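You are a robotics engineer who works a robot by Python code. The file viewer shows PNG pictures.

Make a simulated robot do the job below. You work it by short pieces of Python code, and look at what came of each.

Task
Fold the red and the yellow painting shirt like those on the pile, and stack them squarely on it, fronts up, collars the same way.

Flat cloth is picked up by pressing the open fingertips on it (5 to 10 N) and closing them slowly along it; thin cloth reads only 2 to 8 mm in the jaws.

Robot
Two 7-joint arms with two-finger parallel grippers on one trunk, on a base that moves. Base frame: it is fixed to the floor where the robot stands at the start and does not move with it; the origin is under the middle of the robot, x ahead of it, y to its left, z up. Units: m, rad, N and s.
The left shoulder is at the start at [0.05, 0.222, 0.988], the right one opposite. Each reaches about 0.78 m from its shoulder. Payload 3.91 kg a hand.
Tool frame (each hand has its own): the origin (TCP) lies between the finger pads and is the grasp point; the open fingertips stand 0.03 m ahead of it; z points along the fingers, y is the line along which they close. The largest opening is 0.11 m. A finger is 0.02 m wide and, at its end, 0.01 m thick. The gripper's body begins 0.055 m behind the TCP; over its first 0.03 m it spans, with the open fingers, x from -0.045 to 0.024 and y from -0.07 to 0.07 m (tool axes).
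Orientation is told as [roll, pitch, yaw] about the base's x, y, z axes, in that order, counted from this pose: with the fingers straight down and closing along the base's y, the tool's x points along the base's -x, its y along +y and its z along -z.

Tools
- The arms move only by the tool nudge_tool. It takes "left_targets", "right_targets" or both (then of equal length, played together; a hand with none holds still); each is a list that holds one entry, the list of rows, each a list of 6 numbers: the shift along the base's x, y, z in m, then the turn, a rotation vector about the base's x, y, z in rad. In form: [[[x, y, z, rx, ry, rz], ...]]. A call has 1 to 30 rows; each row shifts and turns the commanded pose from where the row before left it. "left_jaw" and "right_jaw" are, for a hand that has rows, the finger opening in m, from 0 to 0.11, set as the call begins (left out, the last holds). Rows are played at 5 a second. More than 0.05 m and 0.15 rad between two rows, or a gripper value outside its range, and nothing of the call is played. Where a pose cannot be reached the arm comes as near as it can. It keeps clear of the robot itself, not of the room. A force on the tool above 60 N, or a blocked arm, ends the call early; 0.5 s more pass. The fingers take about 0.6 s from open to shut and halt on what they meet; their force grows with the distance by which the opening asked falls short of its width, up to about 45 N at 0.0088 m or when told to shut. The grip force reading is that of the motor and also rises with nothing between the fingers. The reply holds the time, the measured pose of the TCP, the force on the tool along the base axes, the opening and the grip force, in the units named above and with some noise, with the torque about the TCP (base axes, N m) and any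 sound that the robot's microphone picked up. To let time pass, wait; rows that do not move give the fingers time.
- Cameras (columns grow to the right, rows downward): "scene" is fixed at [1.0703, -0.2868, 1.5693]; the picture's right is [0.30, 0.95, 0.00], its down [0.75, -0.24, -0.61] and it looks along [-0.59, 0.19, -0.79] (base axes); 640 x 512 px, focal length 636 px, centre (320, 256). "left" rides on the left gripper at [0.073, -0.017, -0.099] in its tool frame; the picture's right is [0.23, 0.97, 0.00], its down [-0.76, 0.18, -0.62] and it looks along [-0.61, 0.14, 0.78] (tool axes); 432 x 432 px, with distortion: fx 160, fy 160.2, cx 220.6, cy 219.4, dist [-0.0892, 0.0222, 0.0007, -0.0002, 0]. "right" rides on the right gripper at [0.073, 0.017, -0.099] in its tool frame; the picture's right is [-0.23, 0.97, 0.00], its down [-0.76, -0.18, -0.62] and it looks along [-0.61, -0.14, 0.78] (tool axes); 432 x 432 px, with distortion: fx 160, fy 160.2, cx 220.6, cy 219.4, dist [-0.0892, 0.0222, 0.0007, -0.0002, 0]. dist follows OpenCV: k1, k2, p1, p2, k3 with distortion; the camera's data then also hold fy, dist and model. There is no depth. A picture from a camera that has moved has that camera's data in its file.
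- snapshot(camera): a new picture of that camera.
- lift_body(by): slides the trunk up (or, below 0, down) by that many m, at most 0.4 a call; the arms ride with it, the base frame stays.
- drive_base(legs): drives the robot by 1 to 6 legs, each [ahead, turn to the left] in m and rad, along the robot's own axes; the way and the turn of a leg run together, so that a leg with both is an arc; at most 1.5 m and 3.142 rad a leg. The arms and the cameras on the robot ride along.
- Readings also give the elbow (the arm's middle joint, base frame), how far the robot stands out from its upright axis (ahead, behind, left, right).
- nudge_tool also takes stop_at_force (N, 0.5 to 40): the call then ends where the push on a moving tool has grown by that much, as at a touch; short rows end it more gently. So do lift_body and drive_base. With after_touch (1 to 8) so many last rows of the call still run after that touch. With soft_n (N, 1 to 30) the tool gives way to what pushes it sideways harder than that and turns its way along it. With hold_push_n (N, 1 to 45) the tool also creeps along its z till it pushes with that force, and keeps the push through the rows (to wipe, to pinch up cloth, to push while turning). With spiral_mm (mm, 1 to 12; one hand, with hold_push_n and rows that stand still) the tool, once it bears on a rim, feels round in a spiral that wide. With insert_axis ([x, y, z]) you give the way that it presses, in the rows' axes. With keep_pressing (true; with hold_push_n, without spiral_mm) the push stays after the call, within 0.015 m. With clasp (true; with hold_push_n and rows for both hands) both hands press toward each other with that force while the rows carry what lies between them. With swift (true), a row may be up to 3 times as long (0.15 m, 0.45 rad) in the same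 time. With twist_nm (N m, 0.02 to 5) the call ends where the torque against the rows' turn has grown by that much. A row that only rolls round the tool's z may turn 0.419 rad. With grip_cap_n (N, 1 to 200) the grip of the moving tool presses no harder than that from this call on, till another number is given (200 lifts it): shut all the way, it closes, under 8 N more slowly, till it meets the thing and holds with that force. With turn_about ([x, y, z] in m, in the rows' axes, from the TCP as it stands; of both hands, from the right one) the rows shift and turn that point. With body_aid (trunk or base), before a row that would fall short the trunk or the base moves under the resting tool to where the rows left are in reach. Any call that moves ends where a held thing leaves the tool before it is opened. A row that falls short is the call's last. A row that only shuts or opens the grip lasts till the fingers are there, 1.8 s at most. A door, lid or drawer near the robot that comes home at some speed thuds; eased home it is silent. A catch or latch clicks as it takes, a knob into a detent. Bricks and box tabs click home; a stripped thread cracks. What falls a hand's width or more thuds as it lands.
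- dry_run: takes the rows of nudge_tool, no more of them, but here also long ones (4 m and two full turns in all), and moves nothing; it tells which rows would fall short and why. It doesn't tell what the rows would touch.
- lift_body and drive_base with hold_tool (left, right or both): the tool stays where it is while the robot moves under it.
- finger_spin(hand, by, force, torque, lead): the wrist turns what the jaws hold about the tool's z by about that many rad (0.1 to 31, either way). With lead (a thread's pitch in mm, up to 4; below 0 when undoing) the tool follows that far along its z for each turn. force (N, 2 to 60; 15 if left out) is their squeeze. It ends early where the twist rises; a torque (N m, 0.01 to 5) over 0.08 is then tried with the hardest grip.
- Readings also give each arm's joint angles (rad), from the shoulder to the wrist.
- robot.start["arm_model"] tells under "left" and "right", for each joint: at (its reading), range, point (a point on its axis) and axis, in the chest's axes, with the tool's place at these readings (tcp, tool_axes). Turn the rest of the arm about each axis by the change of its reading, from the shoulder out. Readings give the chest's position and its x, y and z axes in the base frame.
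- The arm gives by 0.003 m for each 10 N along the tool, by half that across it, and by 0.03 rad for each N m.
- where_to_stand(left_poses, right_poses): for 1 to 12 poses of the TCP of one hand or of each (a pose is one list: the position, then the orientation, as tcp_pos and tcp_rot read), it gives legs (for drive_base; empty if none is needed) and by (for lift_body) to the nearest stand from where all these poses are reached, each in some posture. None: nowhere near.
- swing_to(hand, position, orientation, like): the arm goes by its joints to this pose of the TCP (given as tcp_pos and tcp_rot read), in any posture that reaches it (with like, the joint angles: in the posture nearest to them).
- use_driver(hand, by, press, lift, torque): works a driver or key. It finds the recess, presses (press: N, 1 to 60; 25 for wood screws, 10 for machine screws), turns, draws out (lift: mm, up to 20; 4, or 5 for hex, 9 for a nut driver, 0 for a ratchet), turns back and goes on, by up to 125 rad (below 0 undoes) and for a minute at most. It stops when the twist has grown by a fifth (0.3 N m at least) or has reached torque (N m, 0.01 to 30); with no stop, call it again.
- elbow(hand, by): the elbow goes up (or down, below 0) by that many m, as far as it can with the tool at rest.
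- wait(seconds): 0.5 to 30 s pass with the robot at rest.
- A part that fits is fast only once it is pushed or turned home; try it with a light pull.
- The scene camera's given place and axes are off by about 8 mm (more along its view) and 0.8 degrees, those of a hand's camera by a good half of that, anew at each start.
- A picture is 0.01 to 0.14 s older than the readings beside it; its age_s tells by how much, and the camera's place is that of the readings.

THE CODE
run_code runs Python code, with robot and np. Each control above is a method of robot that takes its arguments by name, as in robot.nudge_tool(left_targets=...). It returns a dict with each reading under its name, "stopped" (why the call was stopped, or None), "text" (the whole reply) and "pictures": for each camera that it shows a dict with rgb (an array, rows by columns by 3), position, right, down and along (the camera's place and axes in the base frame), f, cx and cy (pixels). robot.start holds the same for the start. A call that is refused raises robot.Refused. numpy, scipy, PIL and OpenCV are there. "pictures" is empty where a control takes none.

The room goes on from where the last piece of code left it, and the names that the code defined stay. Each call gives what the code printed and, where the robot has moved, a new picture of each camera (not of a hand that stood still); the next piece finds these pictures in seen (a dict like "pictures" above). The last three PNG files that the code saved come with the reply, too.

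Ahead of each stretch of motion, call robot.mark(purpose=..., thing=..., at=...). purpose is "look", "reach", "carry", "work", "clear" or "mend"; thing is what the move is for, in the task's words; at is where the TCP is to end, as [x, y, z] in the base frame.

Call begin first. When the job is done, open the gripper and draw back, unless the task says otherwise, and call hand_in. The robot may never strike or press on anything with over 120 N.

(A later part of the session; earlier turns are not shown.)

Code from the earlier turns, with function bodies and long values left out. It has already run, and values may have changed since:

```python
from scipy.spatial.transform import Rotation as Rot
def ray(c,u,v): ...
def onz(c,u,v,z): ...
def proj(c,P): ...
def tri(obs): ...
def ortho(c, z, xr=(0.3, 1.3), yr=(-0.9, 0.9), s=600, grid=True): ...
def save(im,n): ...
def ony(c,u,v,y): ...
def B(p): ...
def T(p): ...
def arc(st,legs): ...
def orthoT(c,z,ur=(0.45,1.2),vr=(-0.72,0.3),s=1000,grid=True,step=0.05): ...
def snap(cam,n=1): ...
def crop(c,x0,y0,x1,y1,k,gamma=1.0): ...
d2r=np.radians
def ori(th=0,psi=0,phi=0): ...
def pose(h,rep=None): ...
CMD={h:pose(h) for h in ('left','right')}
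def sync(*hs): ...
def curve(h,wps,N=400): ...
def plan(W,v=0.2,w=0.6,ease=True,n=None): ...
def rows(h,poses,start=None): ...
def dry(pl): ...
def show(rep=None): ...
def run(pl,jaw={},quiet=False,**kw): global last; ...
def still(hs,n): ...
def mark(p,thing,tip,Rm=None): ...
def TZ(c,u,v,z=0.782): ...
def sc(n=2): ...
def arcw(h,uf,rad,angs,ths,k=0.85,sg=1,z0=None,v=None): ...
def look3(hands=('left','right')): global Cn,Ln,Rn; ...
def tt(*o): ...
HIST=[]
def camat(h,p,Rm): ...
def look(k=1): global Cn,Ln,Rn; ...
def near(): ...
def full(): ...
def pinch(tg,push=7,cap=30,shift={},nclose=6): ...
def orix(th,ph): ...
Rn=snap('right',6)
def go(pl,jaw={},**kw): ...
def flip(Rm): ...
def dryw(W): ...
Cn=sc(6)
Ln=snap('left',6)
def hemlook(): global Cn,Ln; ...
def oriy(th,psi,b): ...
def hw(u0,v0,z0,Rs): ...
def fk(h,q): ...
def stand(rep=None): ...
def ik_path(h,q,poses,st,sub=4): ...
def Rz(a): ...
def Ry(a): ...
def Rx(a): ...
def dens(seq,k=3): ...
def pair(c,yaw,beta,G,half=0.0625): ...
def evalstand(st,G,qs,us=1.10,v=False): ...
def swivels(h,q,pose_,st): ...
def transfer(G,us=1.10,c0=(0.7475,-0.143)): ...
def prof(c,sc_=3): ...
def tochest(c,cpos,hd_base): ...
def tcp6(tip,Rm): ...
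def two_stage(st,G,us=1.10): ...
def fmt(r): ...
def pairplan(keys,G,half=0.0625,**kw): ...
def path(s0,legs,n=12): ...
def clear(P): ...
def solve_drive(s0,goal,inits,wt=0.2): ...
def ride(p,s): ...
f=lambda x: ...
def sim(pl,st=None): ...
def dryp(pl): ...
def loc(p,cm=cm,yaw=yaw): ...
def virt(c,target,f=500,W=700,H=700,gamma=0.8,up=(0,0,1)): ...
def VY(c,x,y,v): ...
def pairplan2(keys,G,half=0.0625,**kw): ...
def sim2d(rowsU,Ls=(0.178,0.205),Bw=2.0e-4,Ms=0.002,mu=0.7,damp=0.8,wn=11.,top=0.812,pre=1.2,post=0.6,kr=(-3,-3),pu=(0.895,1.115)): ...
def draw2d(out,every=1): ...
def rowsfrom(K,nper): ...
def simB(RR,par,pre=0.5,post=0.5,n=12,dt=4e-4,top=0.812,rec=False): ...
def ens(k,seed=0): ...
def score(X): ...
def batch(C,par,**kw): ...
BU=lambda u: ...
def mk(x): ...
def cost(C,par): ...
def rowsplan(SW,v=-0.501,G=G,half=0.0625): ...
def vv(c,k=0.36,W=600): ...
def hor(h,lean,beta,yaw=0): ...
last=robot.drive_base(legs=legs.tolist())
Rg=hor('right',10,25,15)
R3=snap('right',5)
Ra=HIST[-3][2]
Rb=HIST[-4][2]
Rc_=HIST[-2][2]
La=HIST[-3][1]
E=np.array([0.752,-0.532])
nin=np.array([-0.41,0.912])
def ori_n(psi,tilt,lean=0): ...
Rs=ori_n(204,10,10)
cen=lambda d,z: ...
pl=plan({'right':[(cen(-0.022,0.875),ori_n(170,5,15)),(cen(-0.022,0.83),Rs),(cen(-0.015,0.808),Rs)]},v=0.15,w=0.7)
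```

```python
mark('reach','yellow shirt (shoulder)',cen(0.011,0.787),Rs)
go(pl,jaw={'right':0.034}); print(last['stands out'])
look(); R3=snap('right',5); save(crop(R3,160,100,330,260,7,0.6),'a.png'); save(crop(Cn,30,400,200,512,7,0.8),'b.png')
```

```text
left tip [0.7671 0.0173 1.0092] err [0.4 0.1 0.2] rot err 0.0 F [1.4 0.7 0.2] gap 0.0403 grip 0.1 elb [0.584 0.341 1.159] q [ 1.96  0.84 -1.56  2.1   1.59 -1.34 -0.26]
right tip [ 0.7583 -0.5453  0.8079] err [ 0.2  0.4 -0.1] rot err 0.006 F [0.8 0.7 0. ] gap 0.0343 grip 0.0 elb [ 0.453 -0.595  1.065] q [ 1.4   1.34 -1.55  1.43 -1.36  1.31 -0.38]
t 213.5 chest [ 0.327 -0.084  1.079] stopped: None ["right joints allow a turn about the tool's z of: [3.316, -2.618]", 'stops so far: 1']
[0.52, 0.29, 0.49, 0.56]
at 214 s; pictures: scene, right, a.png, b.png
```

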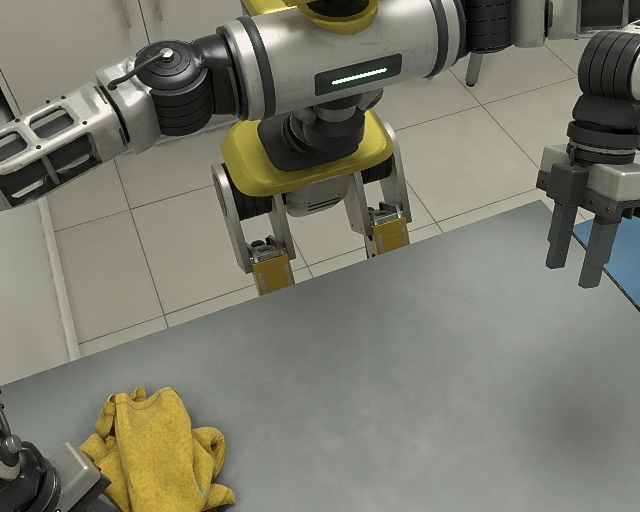

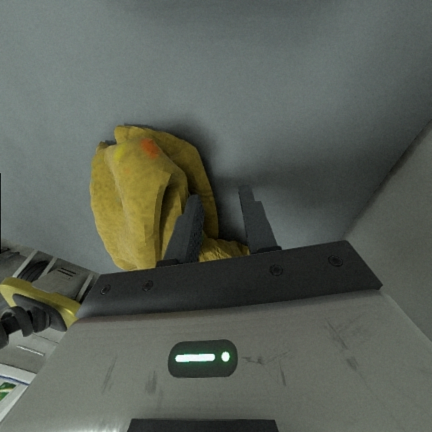

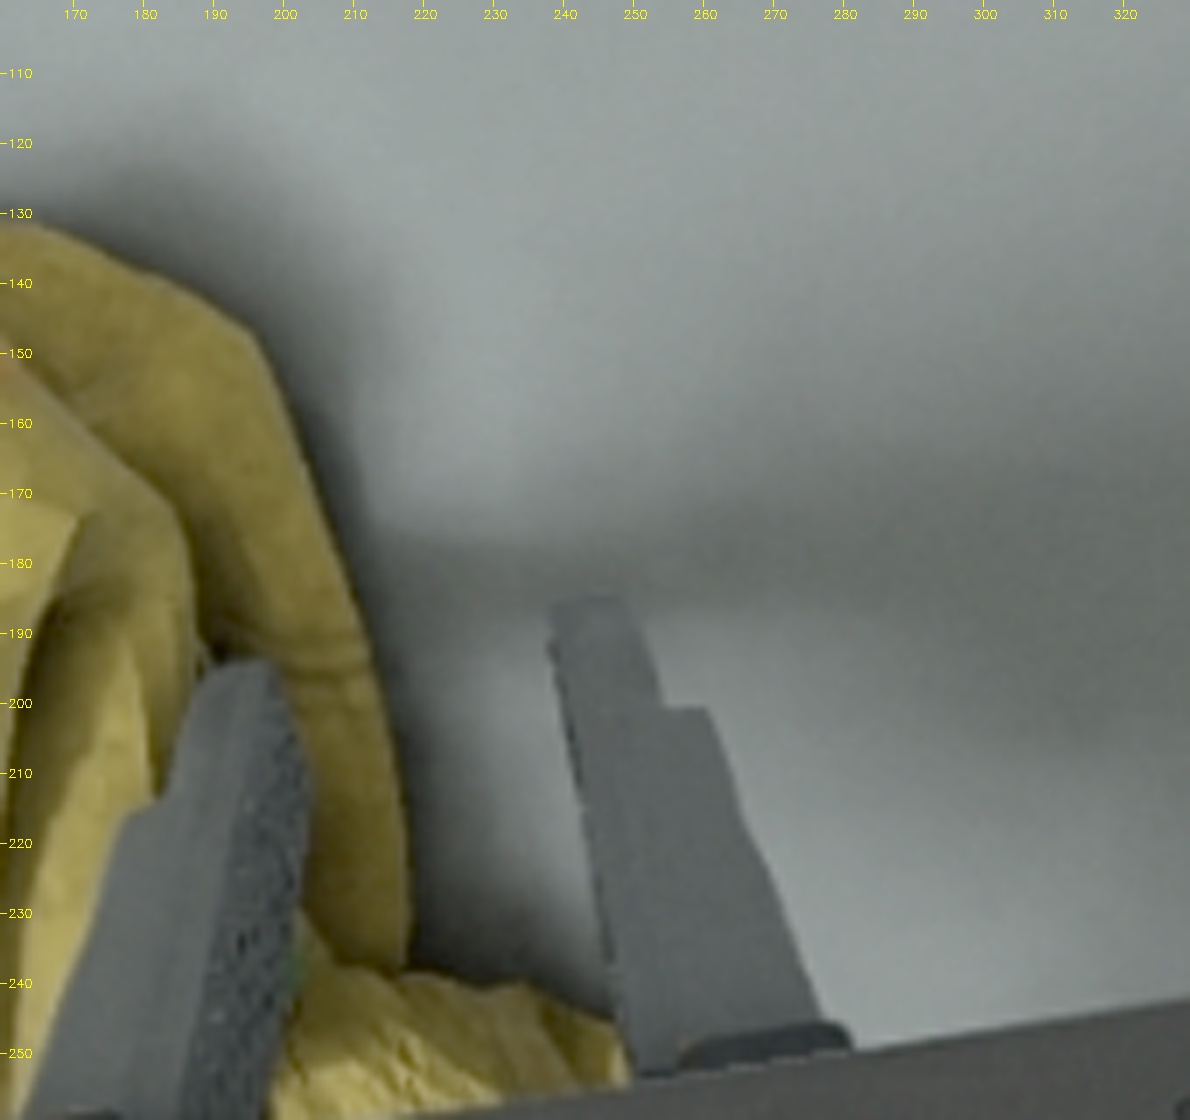

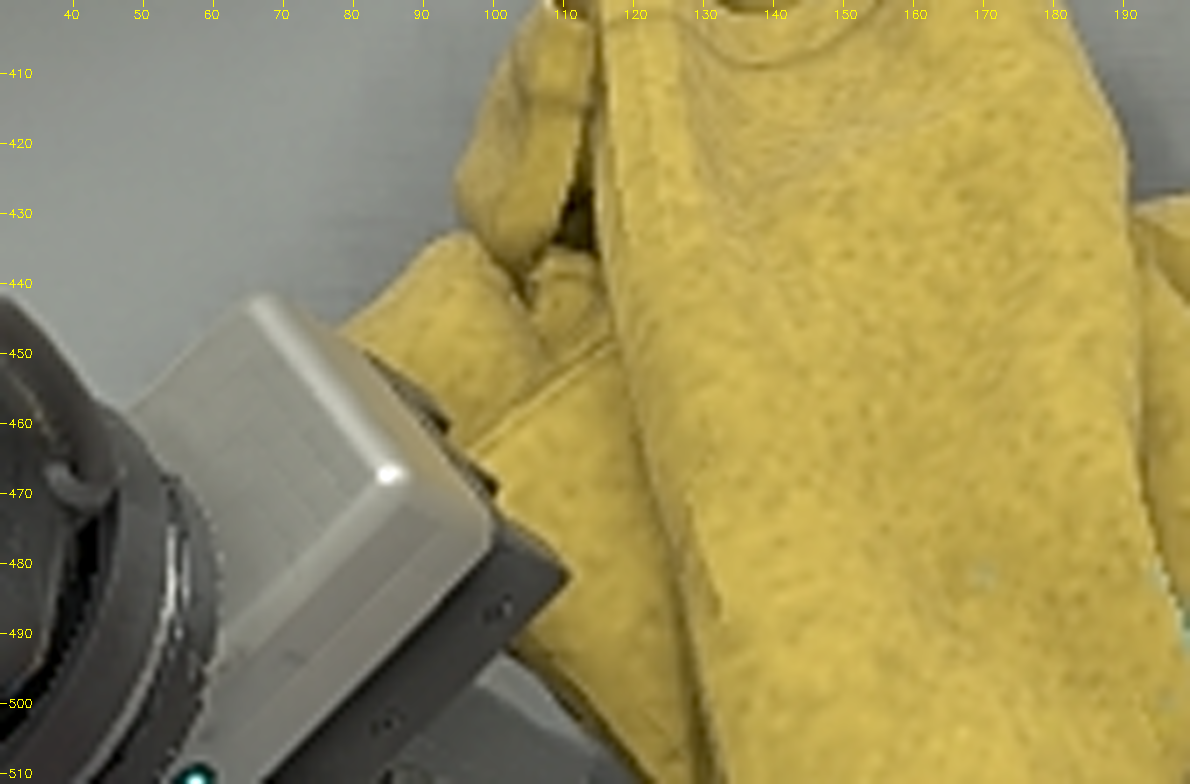

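```python
E=np.array([0.752,-0.531])
Rs2=ori_n(204,5,6)
go(plan({'right':[(cen(0.0,0.803),Rs),(cen(0.011,0.799),Rs2)]},v=0.06,w=0.4),quiet=True)
pinch({'right':np.array(cen(0.011,0.786))})
look(); R3=snap('right',5); save(crop(R3,160,120,290,260,8,0.6),'a.png')
```

```text
left tip [0.7669 0.0175 1.0093] err [0.2 0.2 0.3] rot err 0.002 F [1.5 0.7 0.2] gap 0.0403 grip 0.1 elb [0.584 0.341 1.16 ] q [ 1.96  0.84 -1.56  2.1   1.59 -1.34 -0.26]
right tip [ 0.7481 -0.5207  0.7829] err [ 0.6  0.3 -3.1] rot err 0.005 F [-1.2  0.4  5.2] gap 0.0343 grip 0.1 elb [ 0.456 -0.593  1.06 ] q [ 1.36  1.33 -1.58  1.58 -1.51  1.28 -0.21]
t 216.6 chest [ 0.327 -0.084  1.079] stopped: None ["right joints allow a turn about the tool's z of: [3.142, -2.793]", 'stops so far: 1']
left tip [0.7668 0.0176 1.0092] err [0.1 0.3 0.2] rot err 0.002 F [1.6 0.4 0.3] gap 0.0403 grip 0.0 elb [0.584 0.341 1.159] q [ 1.96  0.84 -1.56  2.1   1.59 -1.34 -0.26]
right tip [ 0.748  -0.5194  0.7823] err [-0.1  1.3 -0.6] rot err 0.003 F [-0.7  0.2  7. ] gap 0.0026 grip 26.9 elb [ 0.457 -0.593  1.06 ] q [ 1.36  1.32 -1.58  1.58 -1.52  1.28 -0.21]
t 219.4 chest [ 0.327 -0.084  1.079] stopped: None ["right joints allow a turn about the tool's z of: [3.142, -2.793]", 'stops so far: 1']
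at 220 s; pictures: scene, right, a.png
```

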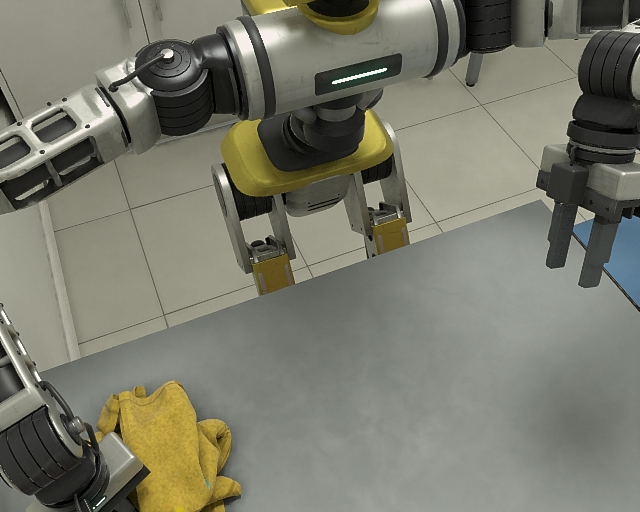

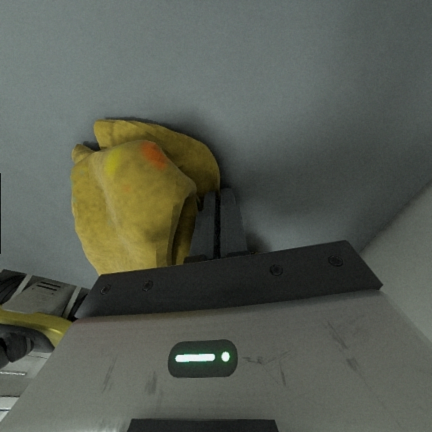

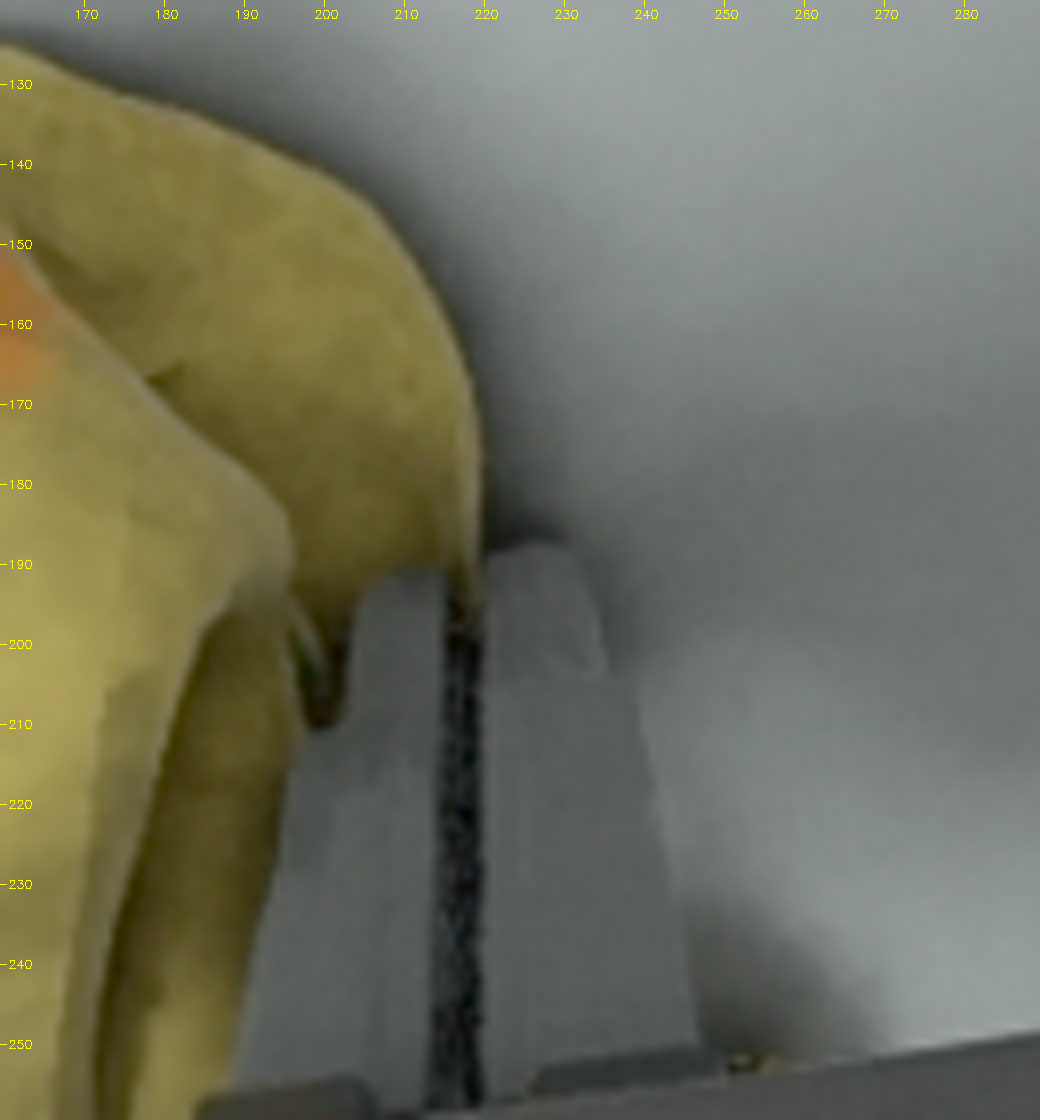

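```python
for be,zt in ((55,1.33),(65,1.33),(75,1.33)):
    W={'right':[([0.748,-0.515,0.86],ori_n(200,5,8)),([0.76,-0.44,1.03],hor('right',0,15,65)),([0.78,-0.31,1.20],hor('right',0,45,25)),([0.78,-0.21,zt],hor('right',0,be,0))]}
    pl=plan(W,v=0.2,w=0.7);o=sim(pl);print(dryp(pl)[:200],len(pl['right']), np.array([x[0] for x in o['right']]).max(0).round(2))
```

```text
right max err 0.0003 elbow v min -0.597 z min 1.065 q end [ 2.41  0.5  -1.3   1.53 -1.68  1.77  2.56]
every row is in reach 19 [ 2.41  1.38 -1.2   1.82 -1.25  1.82  2.56]
right max err 0.0003 elbow v min -0.597 z min 1.065 q end [ 2.39  0.57 -1.29  1.71 -1.81  1.69  2.66]
every row is in reach 19 [ 2.39  1.38 -1.2   1.85 -1.25  1.82  2.66]
right max err 0.0003 elbow v min -0.597 z min 1.065 q end [ 2.35  0.62 -1.29  1.88 -1.98  1.64  2.75]
every row is in reach 20 [ 2.35  1.38 -1.2   1.92 -1.25  1.81  2.75]
at 220 s; pictures: scene
```

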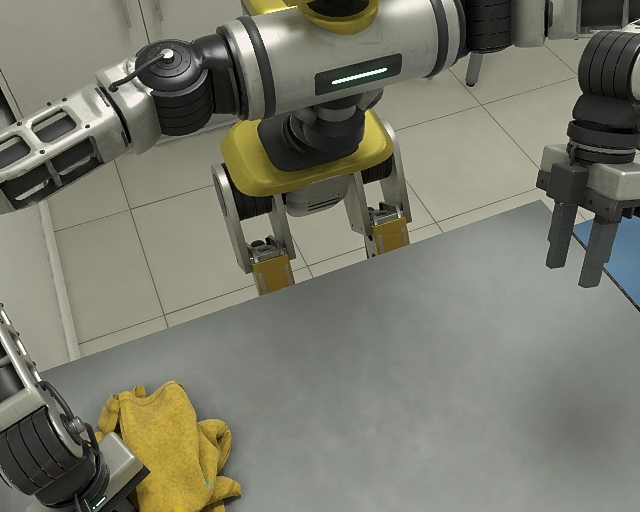

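```python
W={'right':[([0.748,-0.515,0.86],ori_n(200,5,8)),([0.76,-0.44,1.03],hor('right',0,15,65)),([0.78,-0.31,1.20],hor('right',0,42,25)),([0.78,-0.21,1.33],hor('right',0,55,0))],
   'left':[([0.767,0.017,1.015],hor('left',22,22,0)),([0.765,0.01,1.04],hor('left',40,15,0)),([0.763,0.0,1.06],hor('left',58,8,0)),([0.76,-0.01,1.08],hor('left',72,0,0))]}
pl=plan(W,v=0.2,w=0.7);o=sim(pl)
mark('carry','yellow shirt (lift it to hang free)',*pl['right'][-1])
go(pl); sync('right')
look(); save(crop(Cn,250,50,600,512,3,0.8),'a.png'); save(np.hstack([virt(Ln,[0.78,-0.21,1.02],500,700,900,0.7),virt(Rn,[0.78,-0.21,1.1],500,700,900,0.7)]),'b.png')
```

```text
right max err 0.0003 elbow v min -0.597 z min 1.065 q end [ 2.41  0.5  -1.3   1.53 -1.68  1.77  2.56]
left max err 0.0001 elbow v min 0.346 z min 1.073 q end [ 1.49  1.05 -1.24  1.82  2.55 -0.96 -0.98]
left tip [ 0.7602 -0.0103  1.0803] err [ 0.2 -0.3  0.3] rot err 0.007 F [0.7 2.3 0.3] gap 0.0403 grip 0.1 elb [0.55  0.383 1.073] q [ 1.5   1.05 -1.24  1.83  2.55 -0.96 -0.98]
right tip [ 0.7801 -0.2112  1.327 ] err [ 0.1 -1.2 -3. ] rot err 0.004 F [-1.9  0.8 -3.5] gap 0.0026 grip 27.3 elb [ 0.548 -0.438  1.282] q [ 2.4   0.5  -1.29  1.54 -1.69  1.77  2.57]
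t 223.9 chest [ 0.327 -0.084  1.079] stopped: None ["left joints allow a turn about the tool's z of: [2.269, -4.189]", "right joints allow a turn about the tool's z of: [0.349, -5.585]", 'stops so far: 1']
at 225 s; pictures: scene, right, left, a.png, b.png
```

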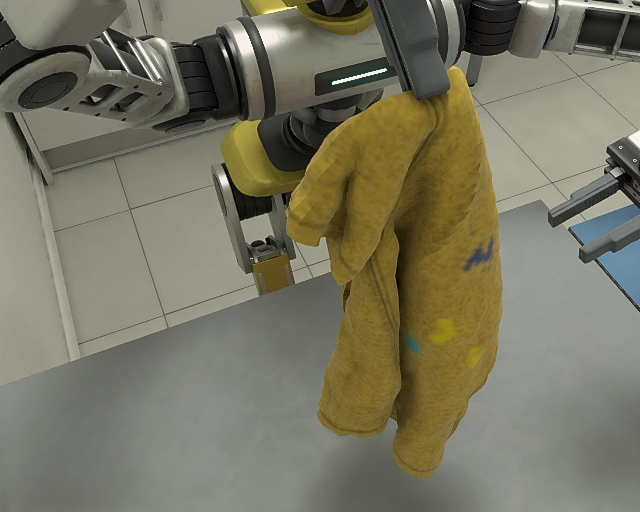

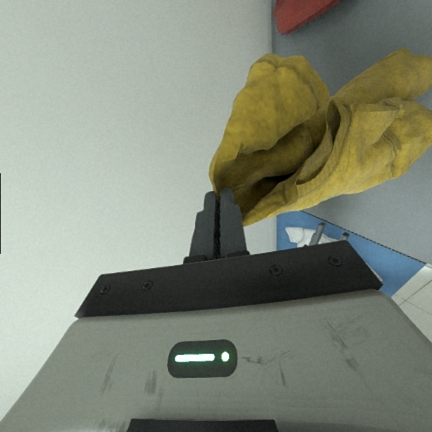

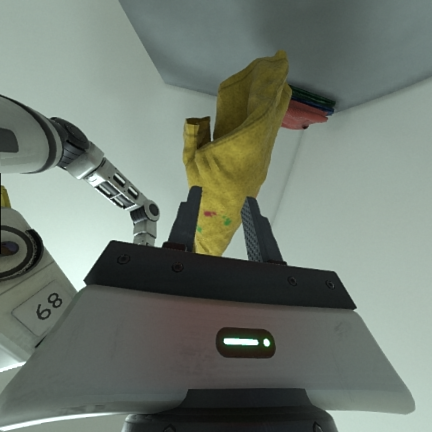

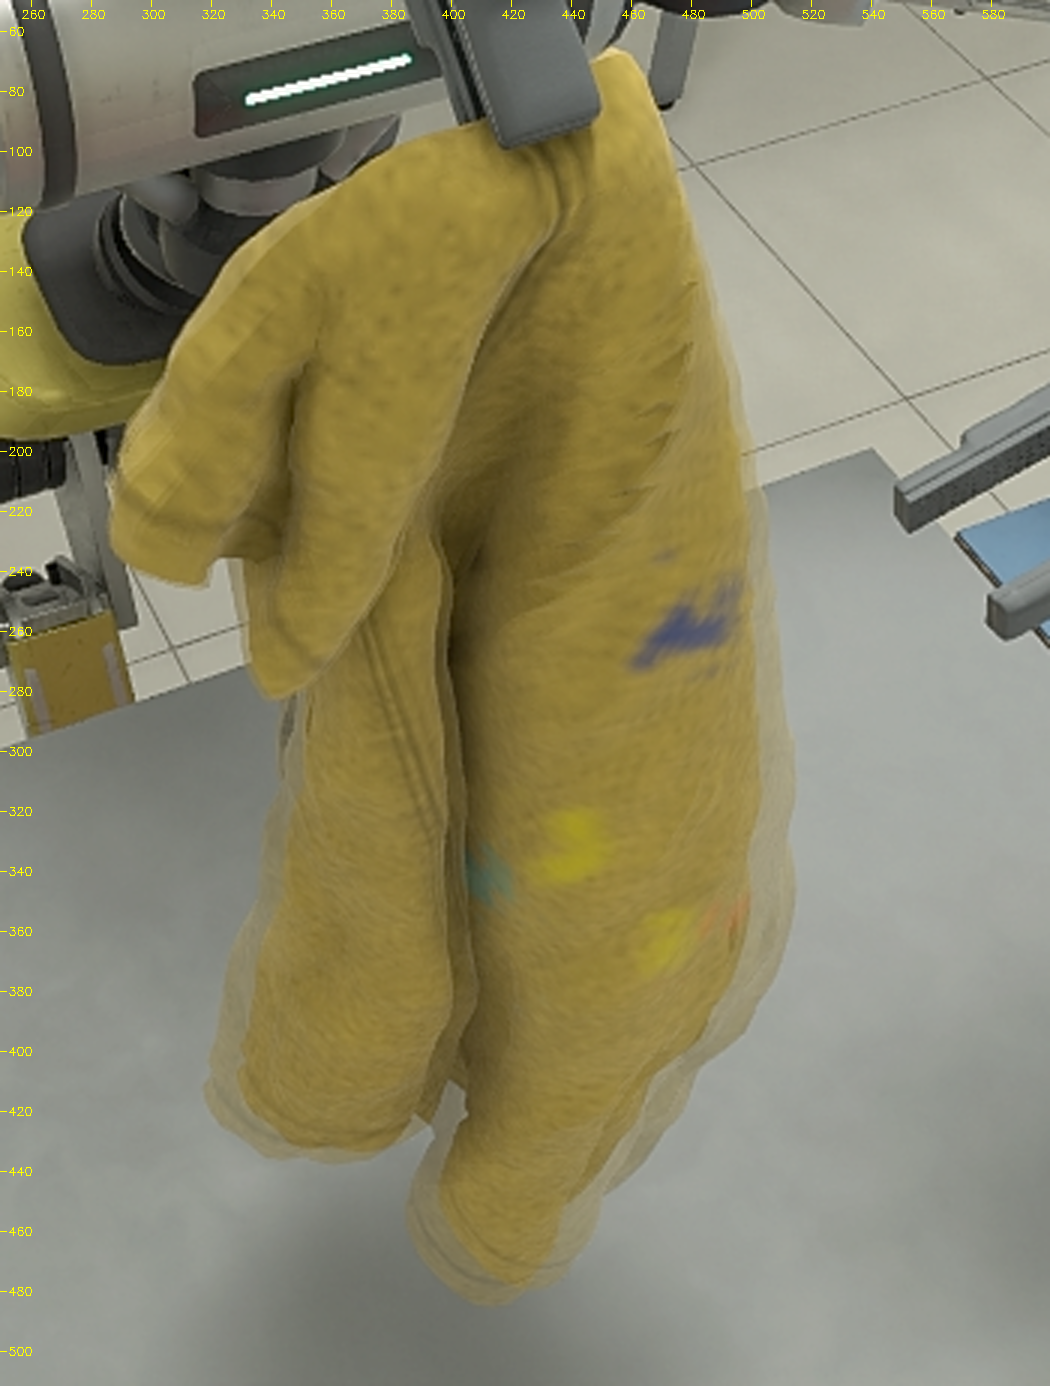

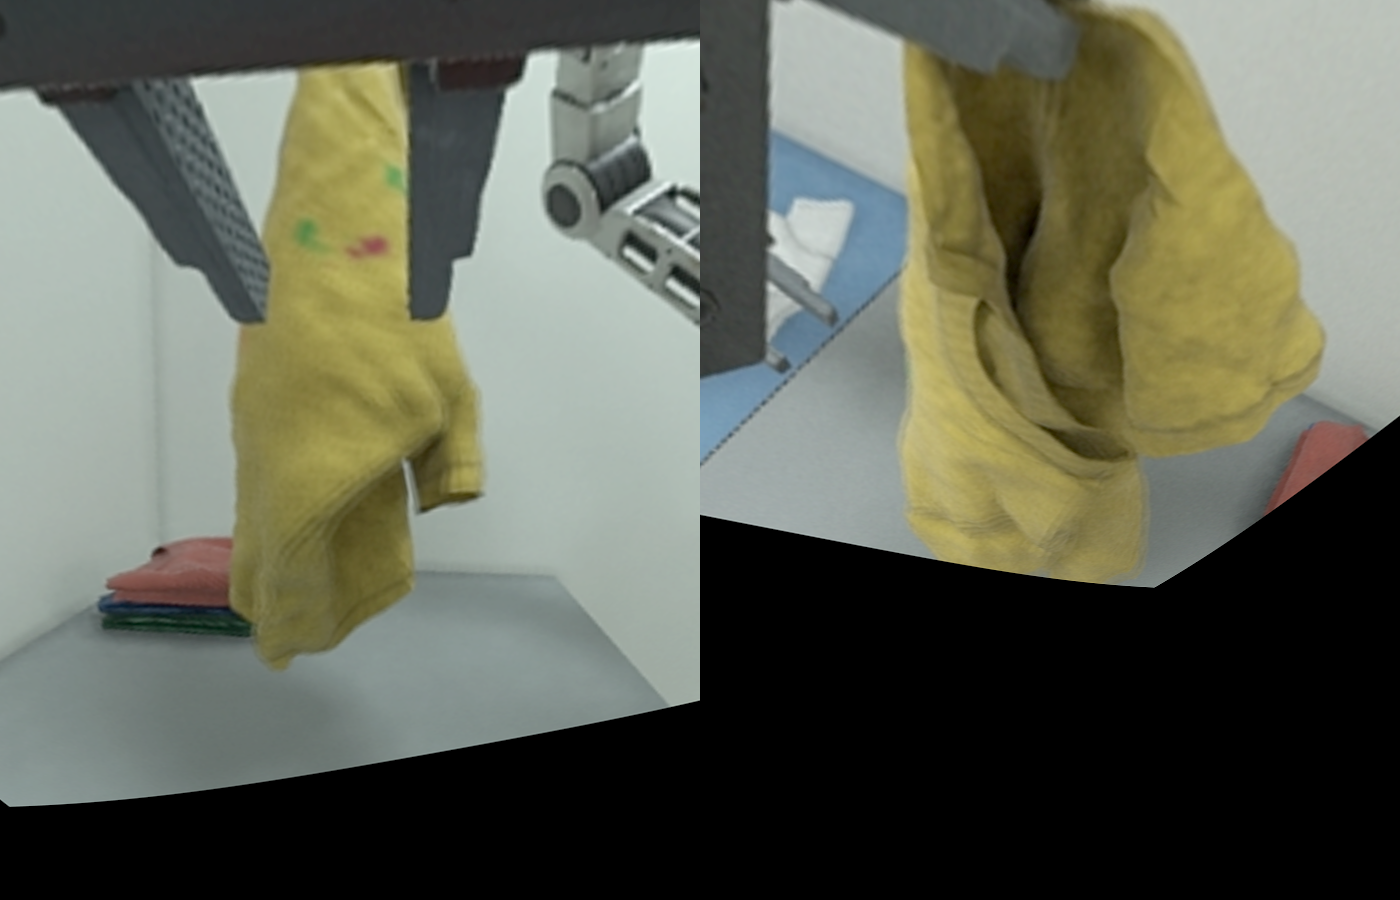

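```python
last=robot.wait(seconds=1.5)
C1=sc(1);L1=snap('left',1);R1=snap('right',1)
save(np.hstack([crop(L1,160,40,310,260,5,0.6),crop(R1,200,40,432,260,5,0.6)]),'a.png')
save(crop(C1,250,50,600,512,2,0.8),'b.png')
print(T(L1['position']),T(R1['position']))
```

```text
[0.74235899 0.1348023  1.0503    ] [ 0.66609035 -0.28344463  1.3865    ]
at 230 s; pictures: scene, a.png, b.png
```

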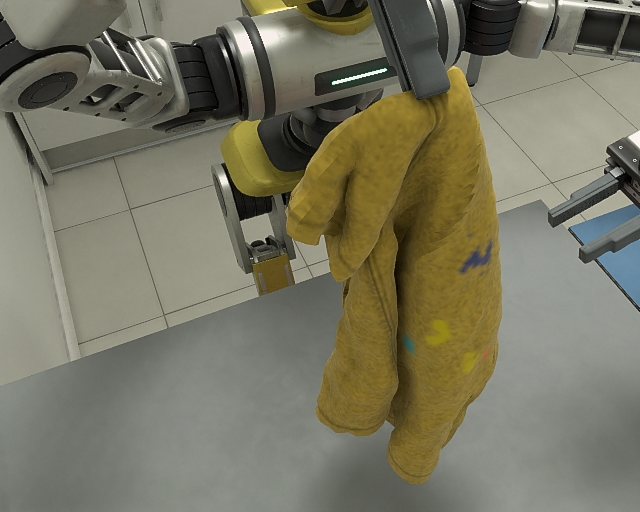

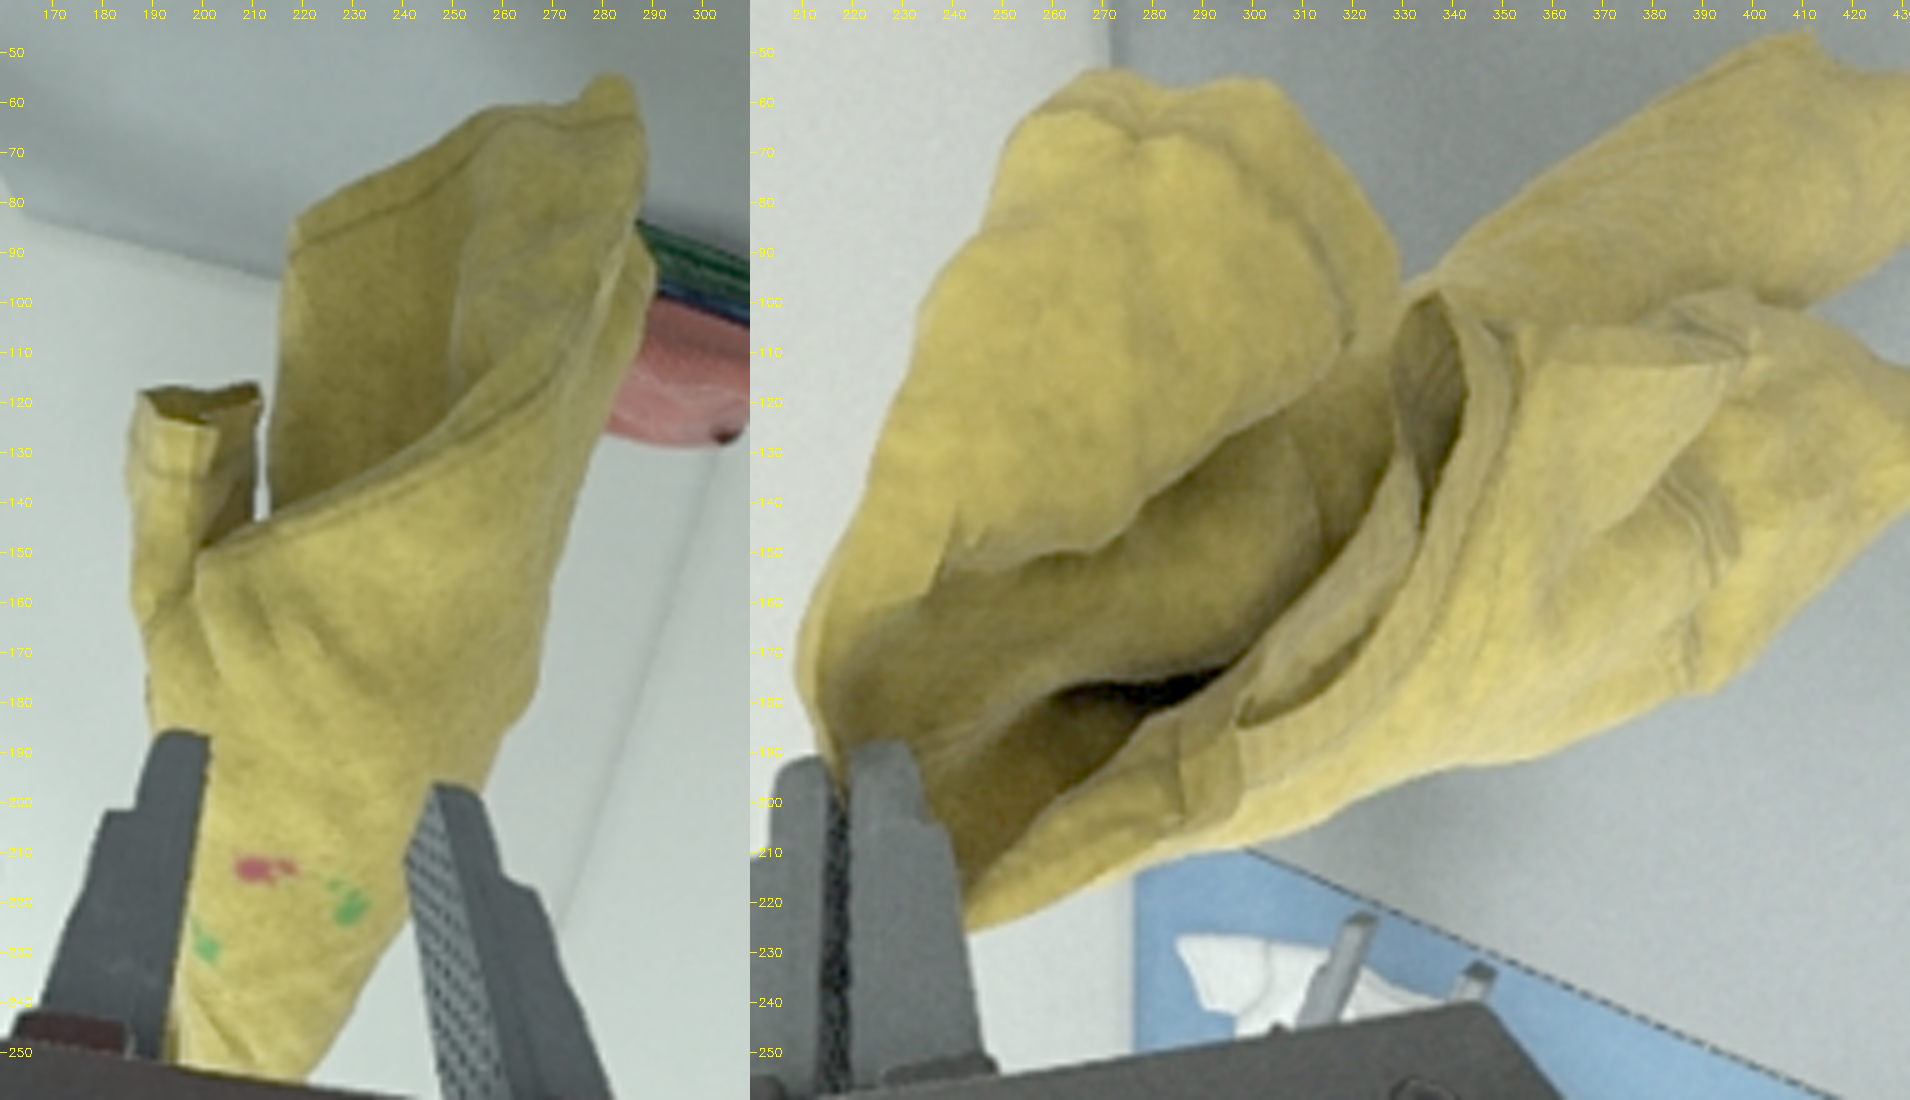

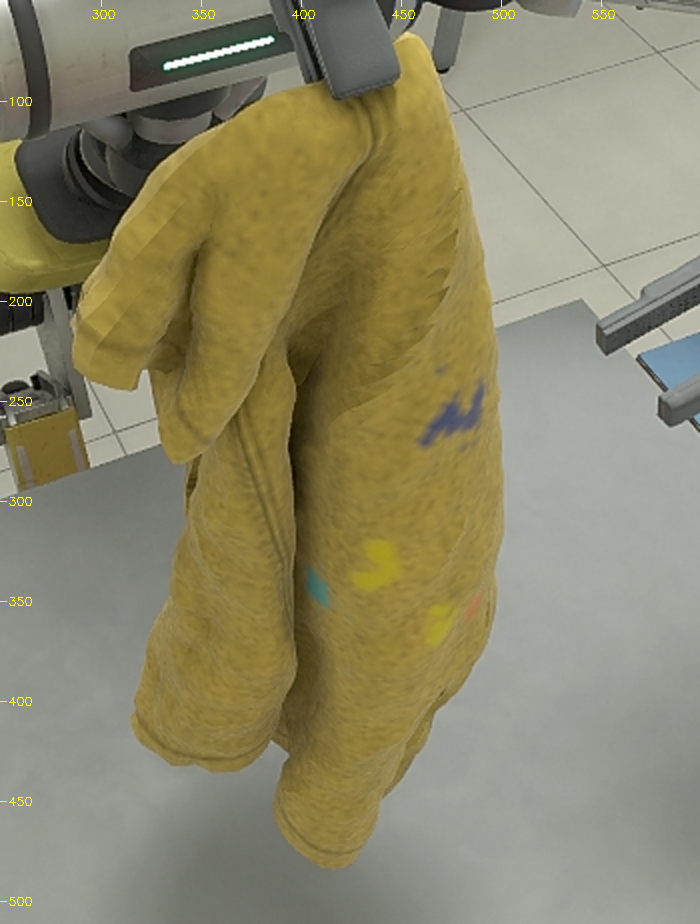

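```python
p,R0r=CMD['right']
k=np.array([.3,.6,.85,1,1,1,1,1,1,1,.85,.6,.35,.15]); a=-np.pi*np.cumsum(k)/k.sum()
pl={'right':[(p,R0r@Rot.from_euler('z',x).as_matrix()) for x in a]}
o=sim(pl); print(np.abs(np.diff(a)).max())
mark('work','yellow shirt (turn its free shoulder to the left hand)',*pl['right'][-1])
go(pl)
last=robot.wait(seconds=2.0)
C1=sc(1);L1=snap('left',1);R1=snap('right',1)
save(np.hstack([crop(L1,160,40,310,260,5,0.6),crop(R1,0,40,240,260,5,0.6)]),'a.png')
save(crop(C1,300,50,620,512,3,0.8),'b.png')
```

```text
right max err 0.0 elbow v min -0.44 z min 1.283 q end [ 2.46  0.51 -1.37  1.54 -1.64  1.72 -0.57]
0.2936067900551209
left tip [ 0.7601 -0.01    1.0802] err [ 0.1 -0.   0.2] rot err 0.006 F [0.2 2.8 0.4] gap 0.0403 grip 0.1 elb [0.55  0.384 1.074] q [ 1.49  1.06 -1.24  1.83  2.55 -0.96 -0.98]
right tip [ 0.7801 -0.2107  1.3271] err [0.1 0.6 0.1] rot err 0.005 F [ 0.4  1.1 -2.8] gap 0.0026 grip 26.8 elb [ 0.539 -0.439  1.29 ] q [ 2.45  0.51 -1.36  1.54 -1.65  1.74 -0.56]
t 233.0 chest [ 0.327 -0.084  1.08 ] stopped: None ["right joints allow a turn about the tool's z of: [3.491, -2.443]", 'stops so far: 1']
at 236 s; pictures: scene, right, a.png, b.png
```

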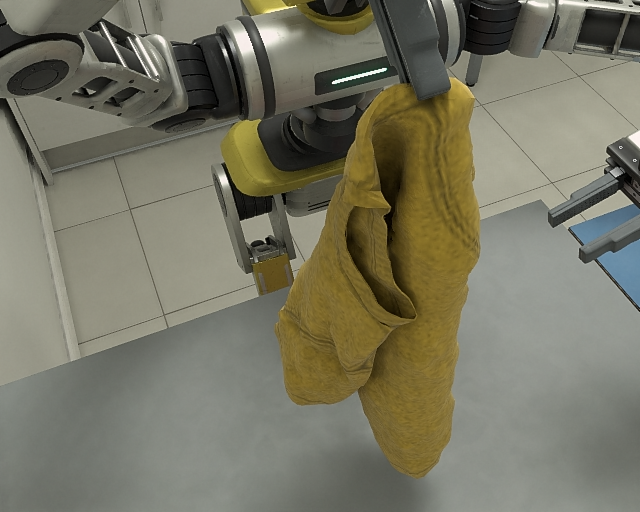

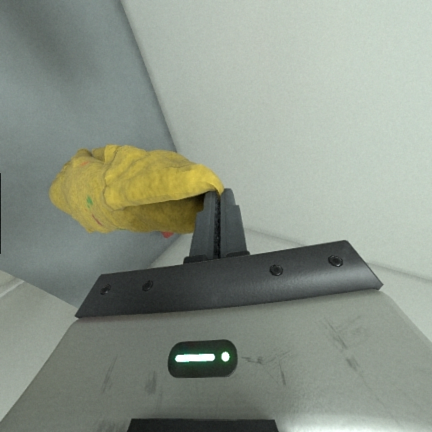

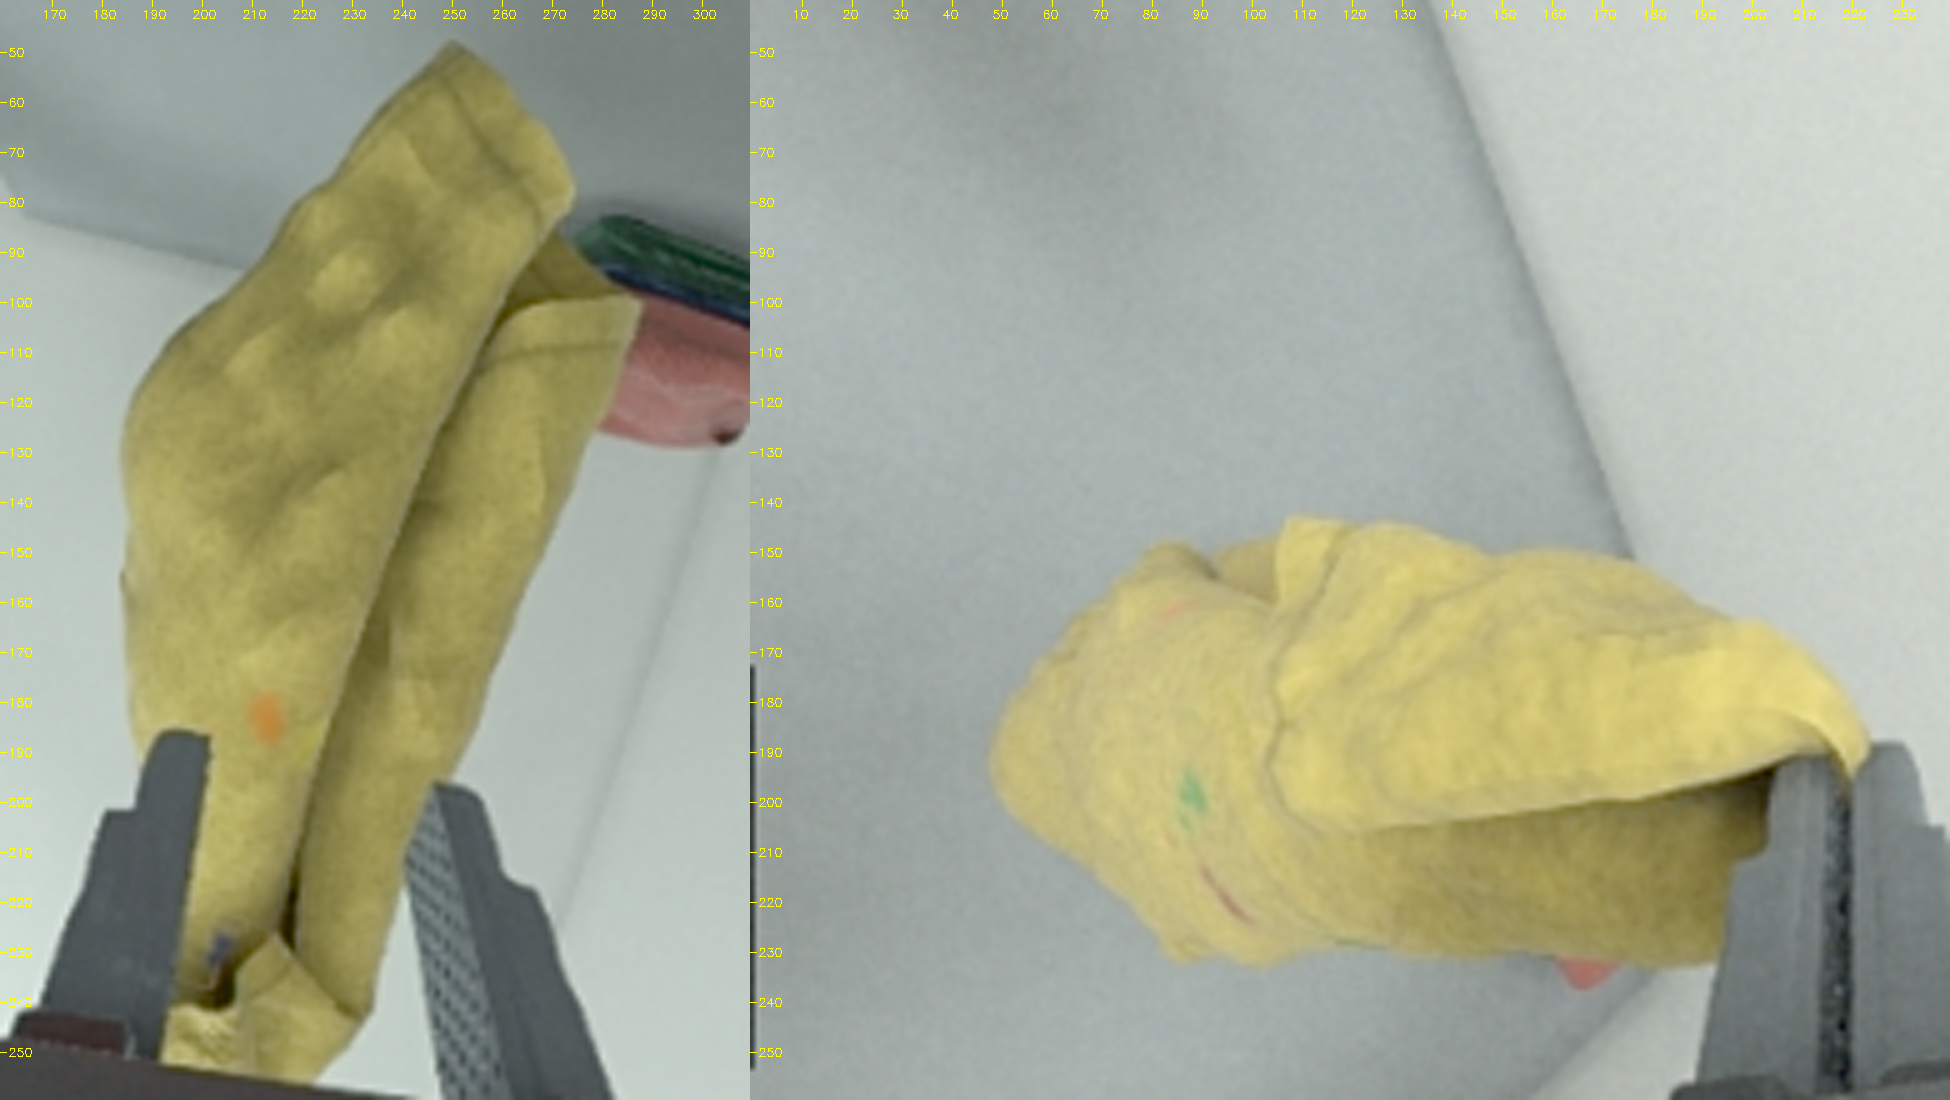

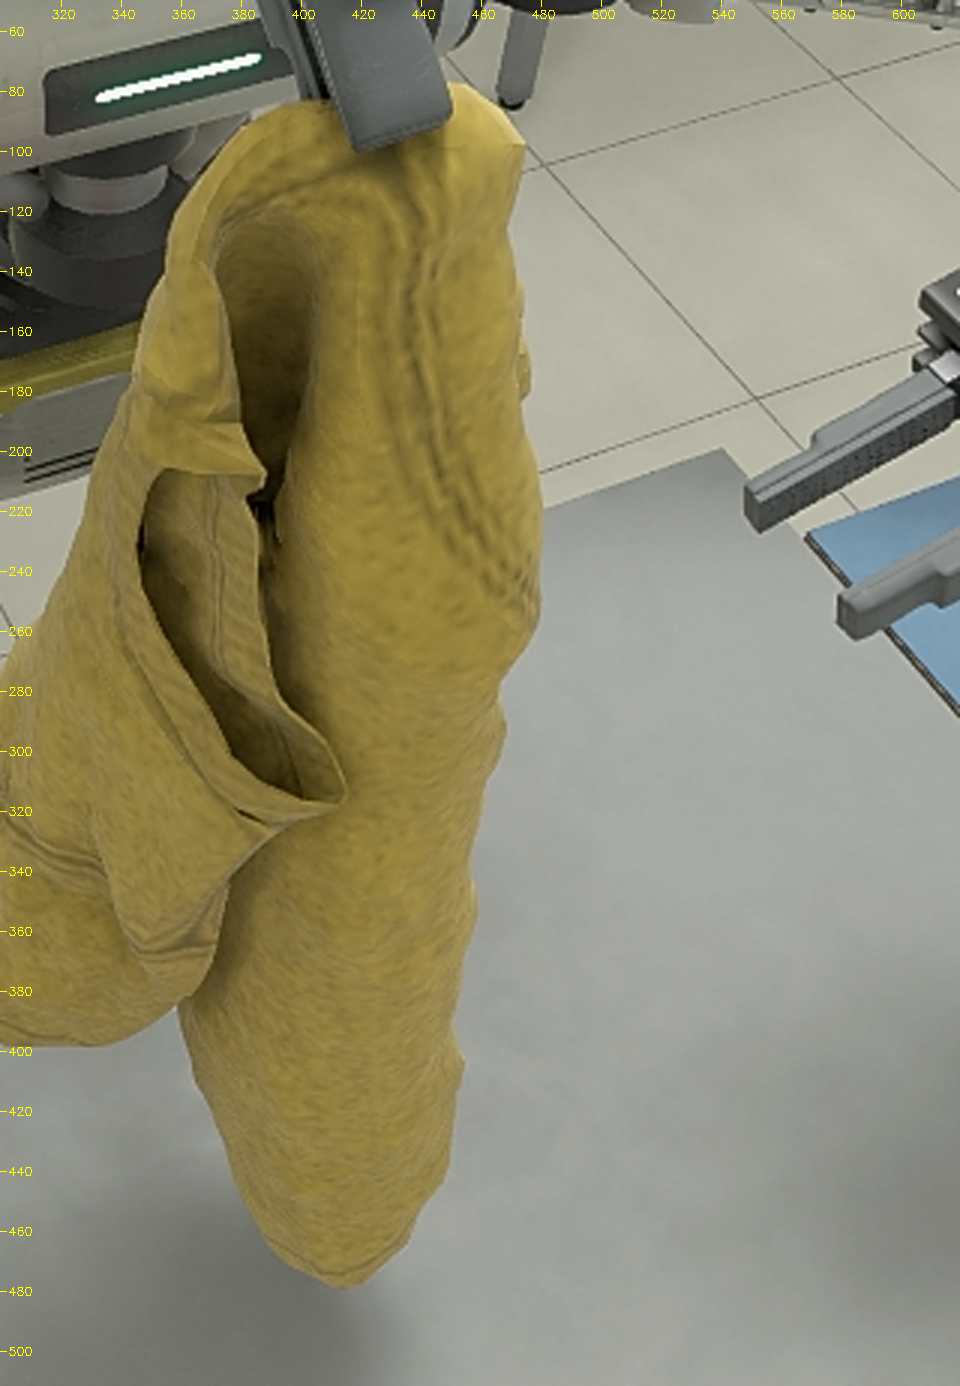

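```python
for z in (1.04,1.06,1.08): print(TZ(C1,371,368,z).round(3),TZ(C1,414,315,z+0.075).round(3),TZ(C1,350,366,z).round(3))
p,Rr=CMD['right']
def RS(h,beta,lean):
    "layout 3 hold: jaws along v; beta>0 fingers toward +v; lean>0 fingers toward +u"
    return Rx(beta)@(ori(lean) if h=='right' else flip(ori(lean)))
print(np.abs(Rz(90)@Rr-RS('right',55,0)).max())
for tp,be,le in (([0.70,-0.10,1.33],55,0),([0.70,-0.10,1.33],50,15),([0.68,-0.12,1.33],50,20)):
    pl=plan({'right':[((p+tp)/2,Rz(45)@Rr),(tp,RS('right',be,le))]},v=0.2,w=0.7);o=sim(pl);print(dryp(pl)[:150])
    qR=o['right'][-1][0]
    seq=[pl['right'][-1],([0.60,0.12,1.25],RS('right',55,0)),([0.60,0.0,1.05],RS('right',45,0)),([0.60,-0.2,0.84],RS('right',30,-5)),([0.60,-0.30,0.795],RS('right',15,-10))]
    oo=ik_path('right',qR,dens(seq),stand()); print(np.array([x[2] for x in oo]).round(3), np.array([x[1] for x in oo]).min(0).round(3),oo[-1][0].round(2))
```

```text
[ 0.799 -0.242  1.04 ] [ 0.802 -0.208  1.115] [ 0.789 -0.259  1.04 ]
[ 0.808 -0.248  1.06 ] [ 0.812 -0.217  1.135] [ 0.799 -0.264  1.06 ]
[ 0.817 -0.254  1.08 ] [ 0.823 -0.225  1.155] [ 0.808 -0.269  1.08 ]
0.003536486998680178
right max err 0.0002 elbow v min -0.473 z min 1.22 q end [ 2.05  0.42 -0.88  1.24 -0.91  1.6  -1.83]
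every row is in reach
[0. 0. 0. 0. 0. 0. 0. 0. 0. 0. 0. 0. 0.] [ 0.474 -0.587  1.053] [ 1.38  1.26 -1.66  2.28 -1.5   1.28 -2.21]
right max err 0.0003 elbow v min -0.473 z min 1.238 q end [ 2.15  0.47 -0.95  1.4  -1.08  1.54 -1.7 ]
every row is in reach
[0. 0. 0. 0. 0. 0. 0. 0. 0. 0. 0. 0. 0.] [ 0.473 -0.587  1.05 ] [ 1.35  1.26 -1.63  2.28 -1.5   1.29 -2.21]
right max err 0.0002 elbow v min -0.481 z min 1.237 q end [ 2.18  0.57 -0.94  1.54 -1.09  1.53 -1.61]
every row is in reach
[0. 0. 0. 0. 0. 0. 0. 0. 0. 0. 0. 0. 0.] [ 0.473 -0.587  1.051] [ 1.35  1.26 -1.64  2.28 -1.5   1.29 -2.21]
at 237 s; pictures: scene
```

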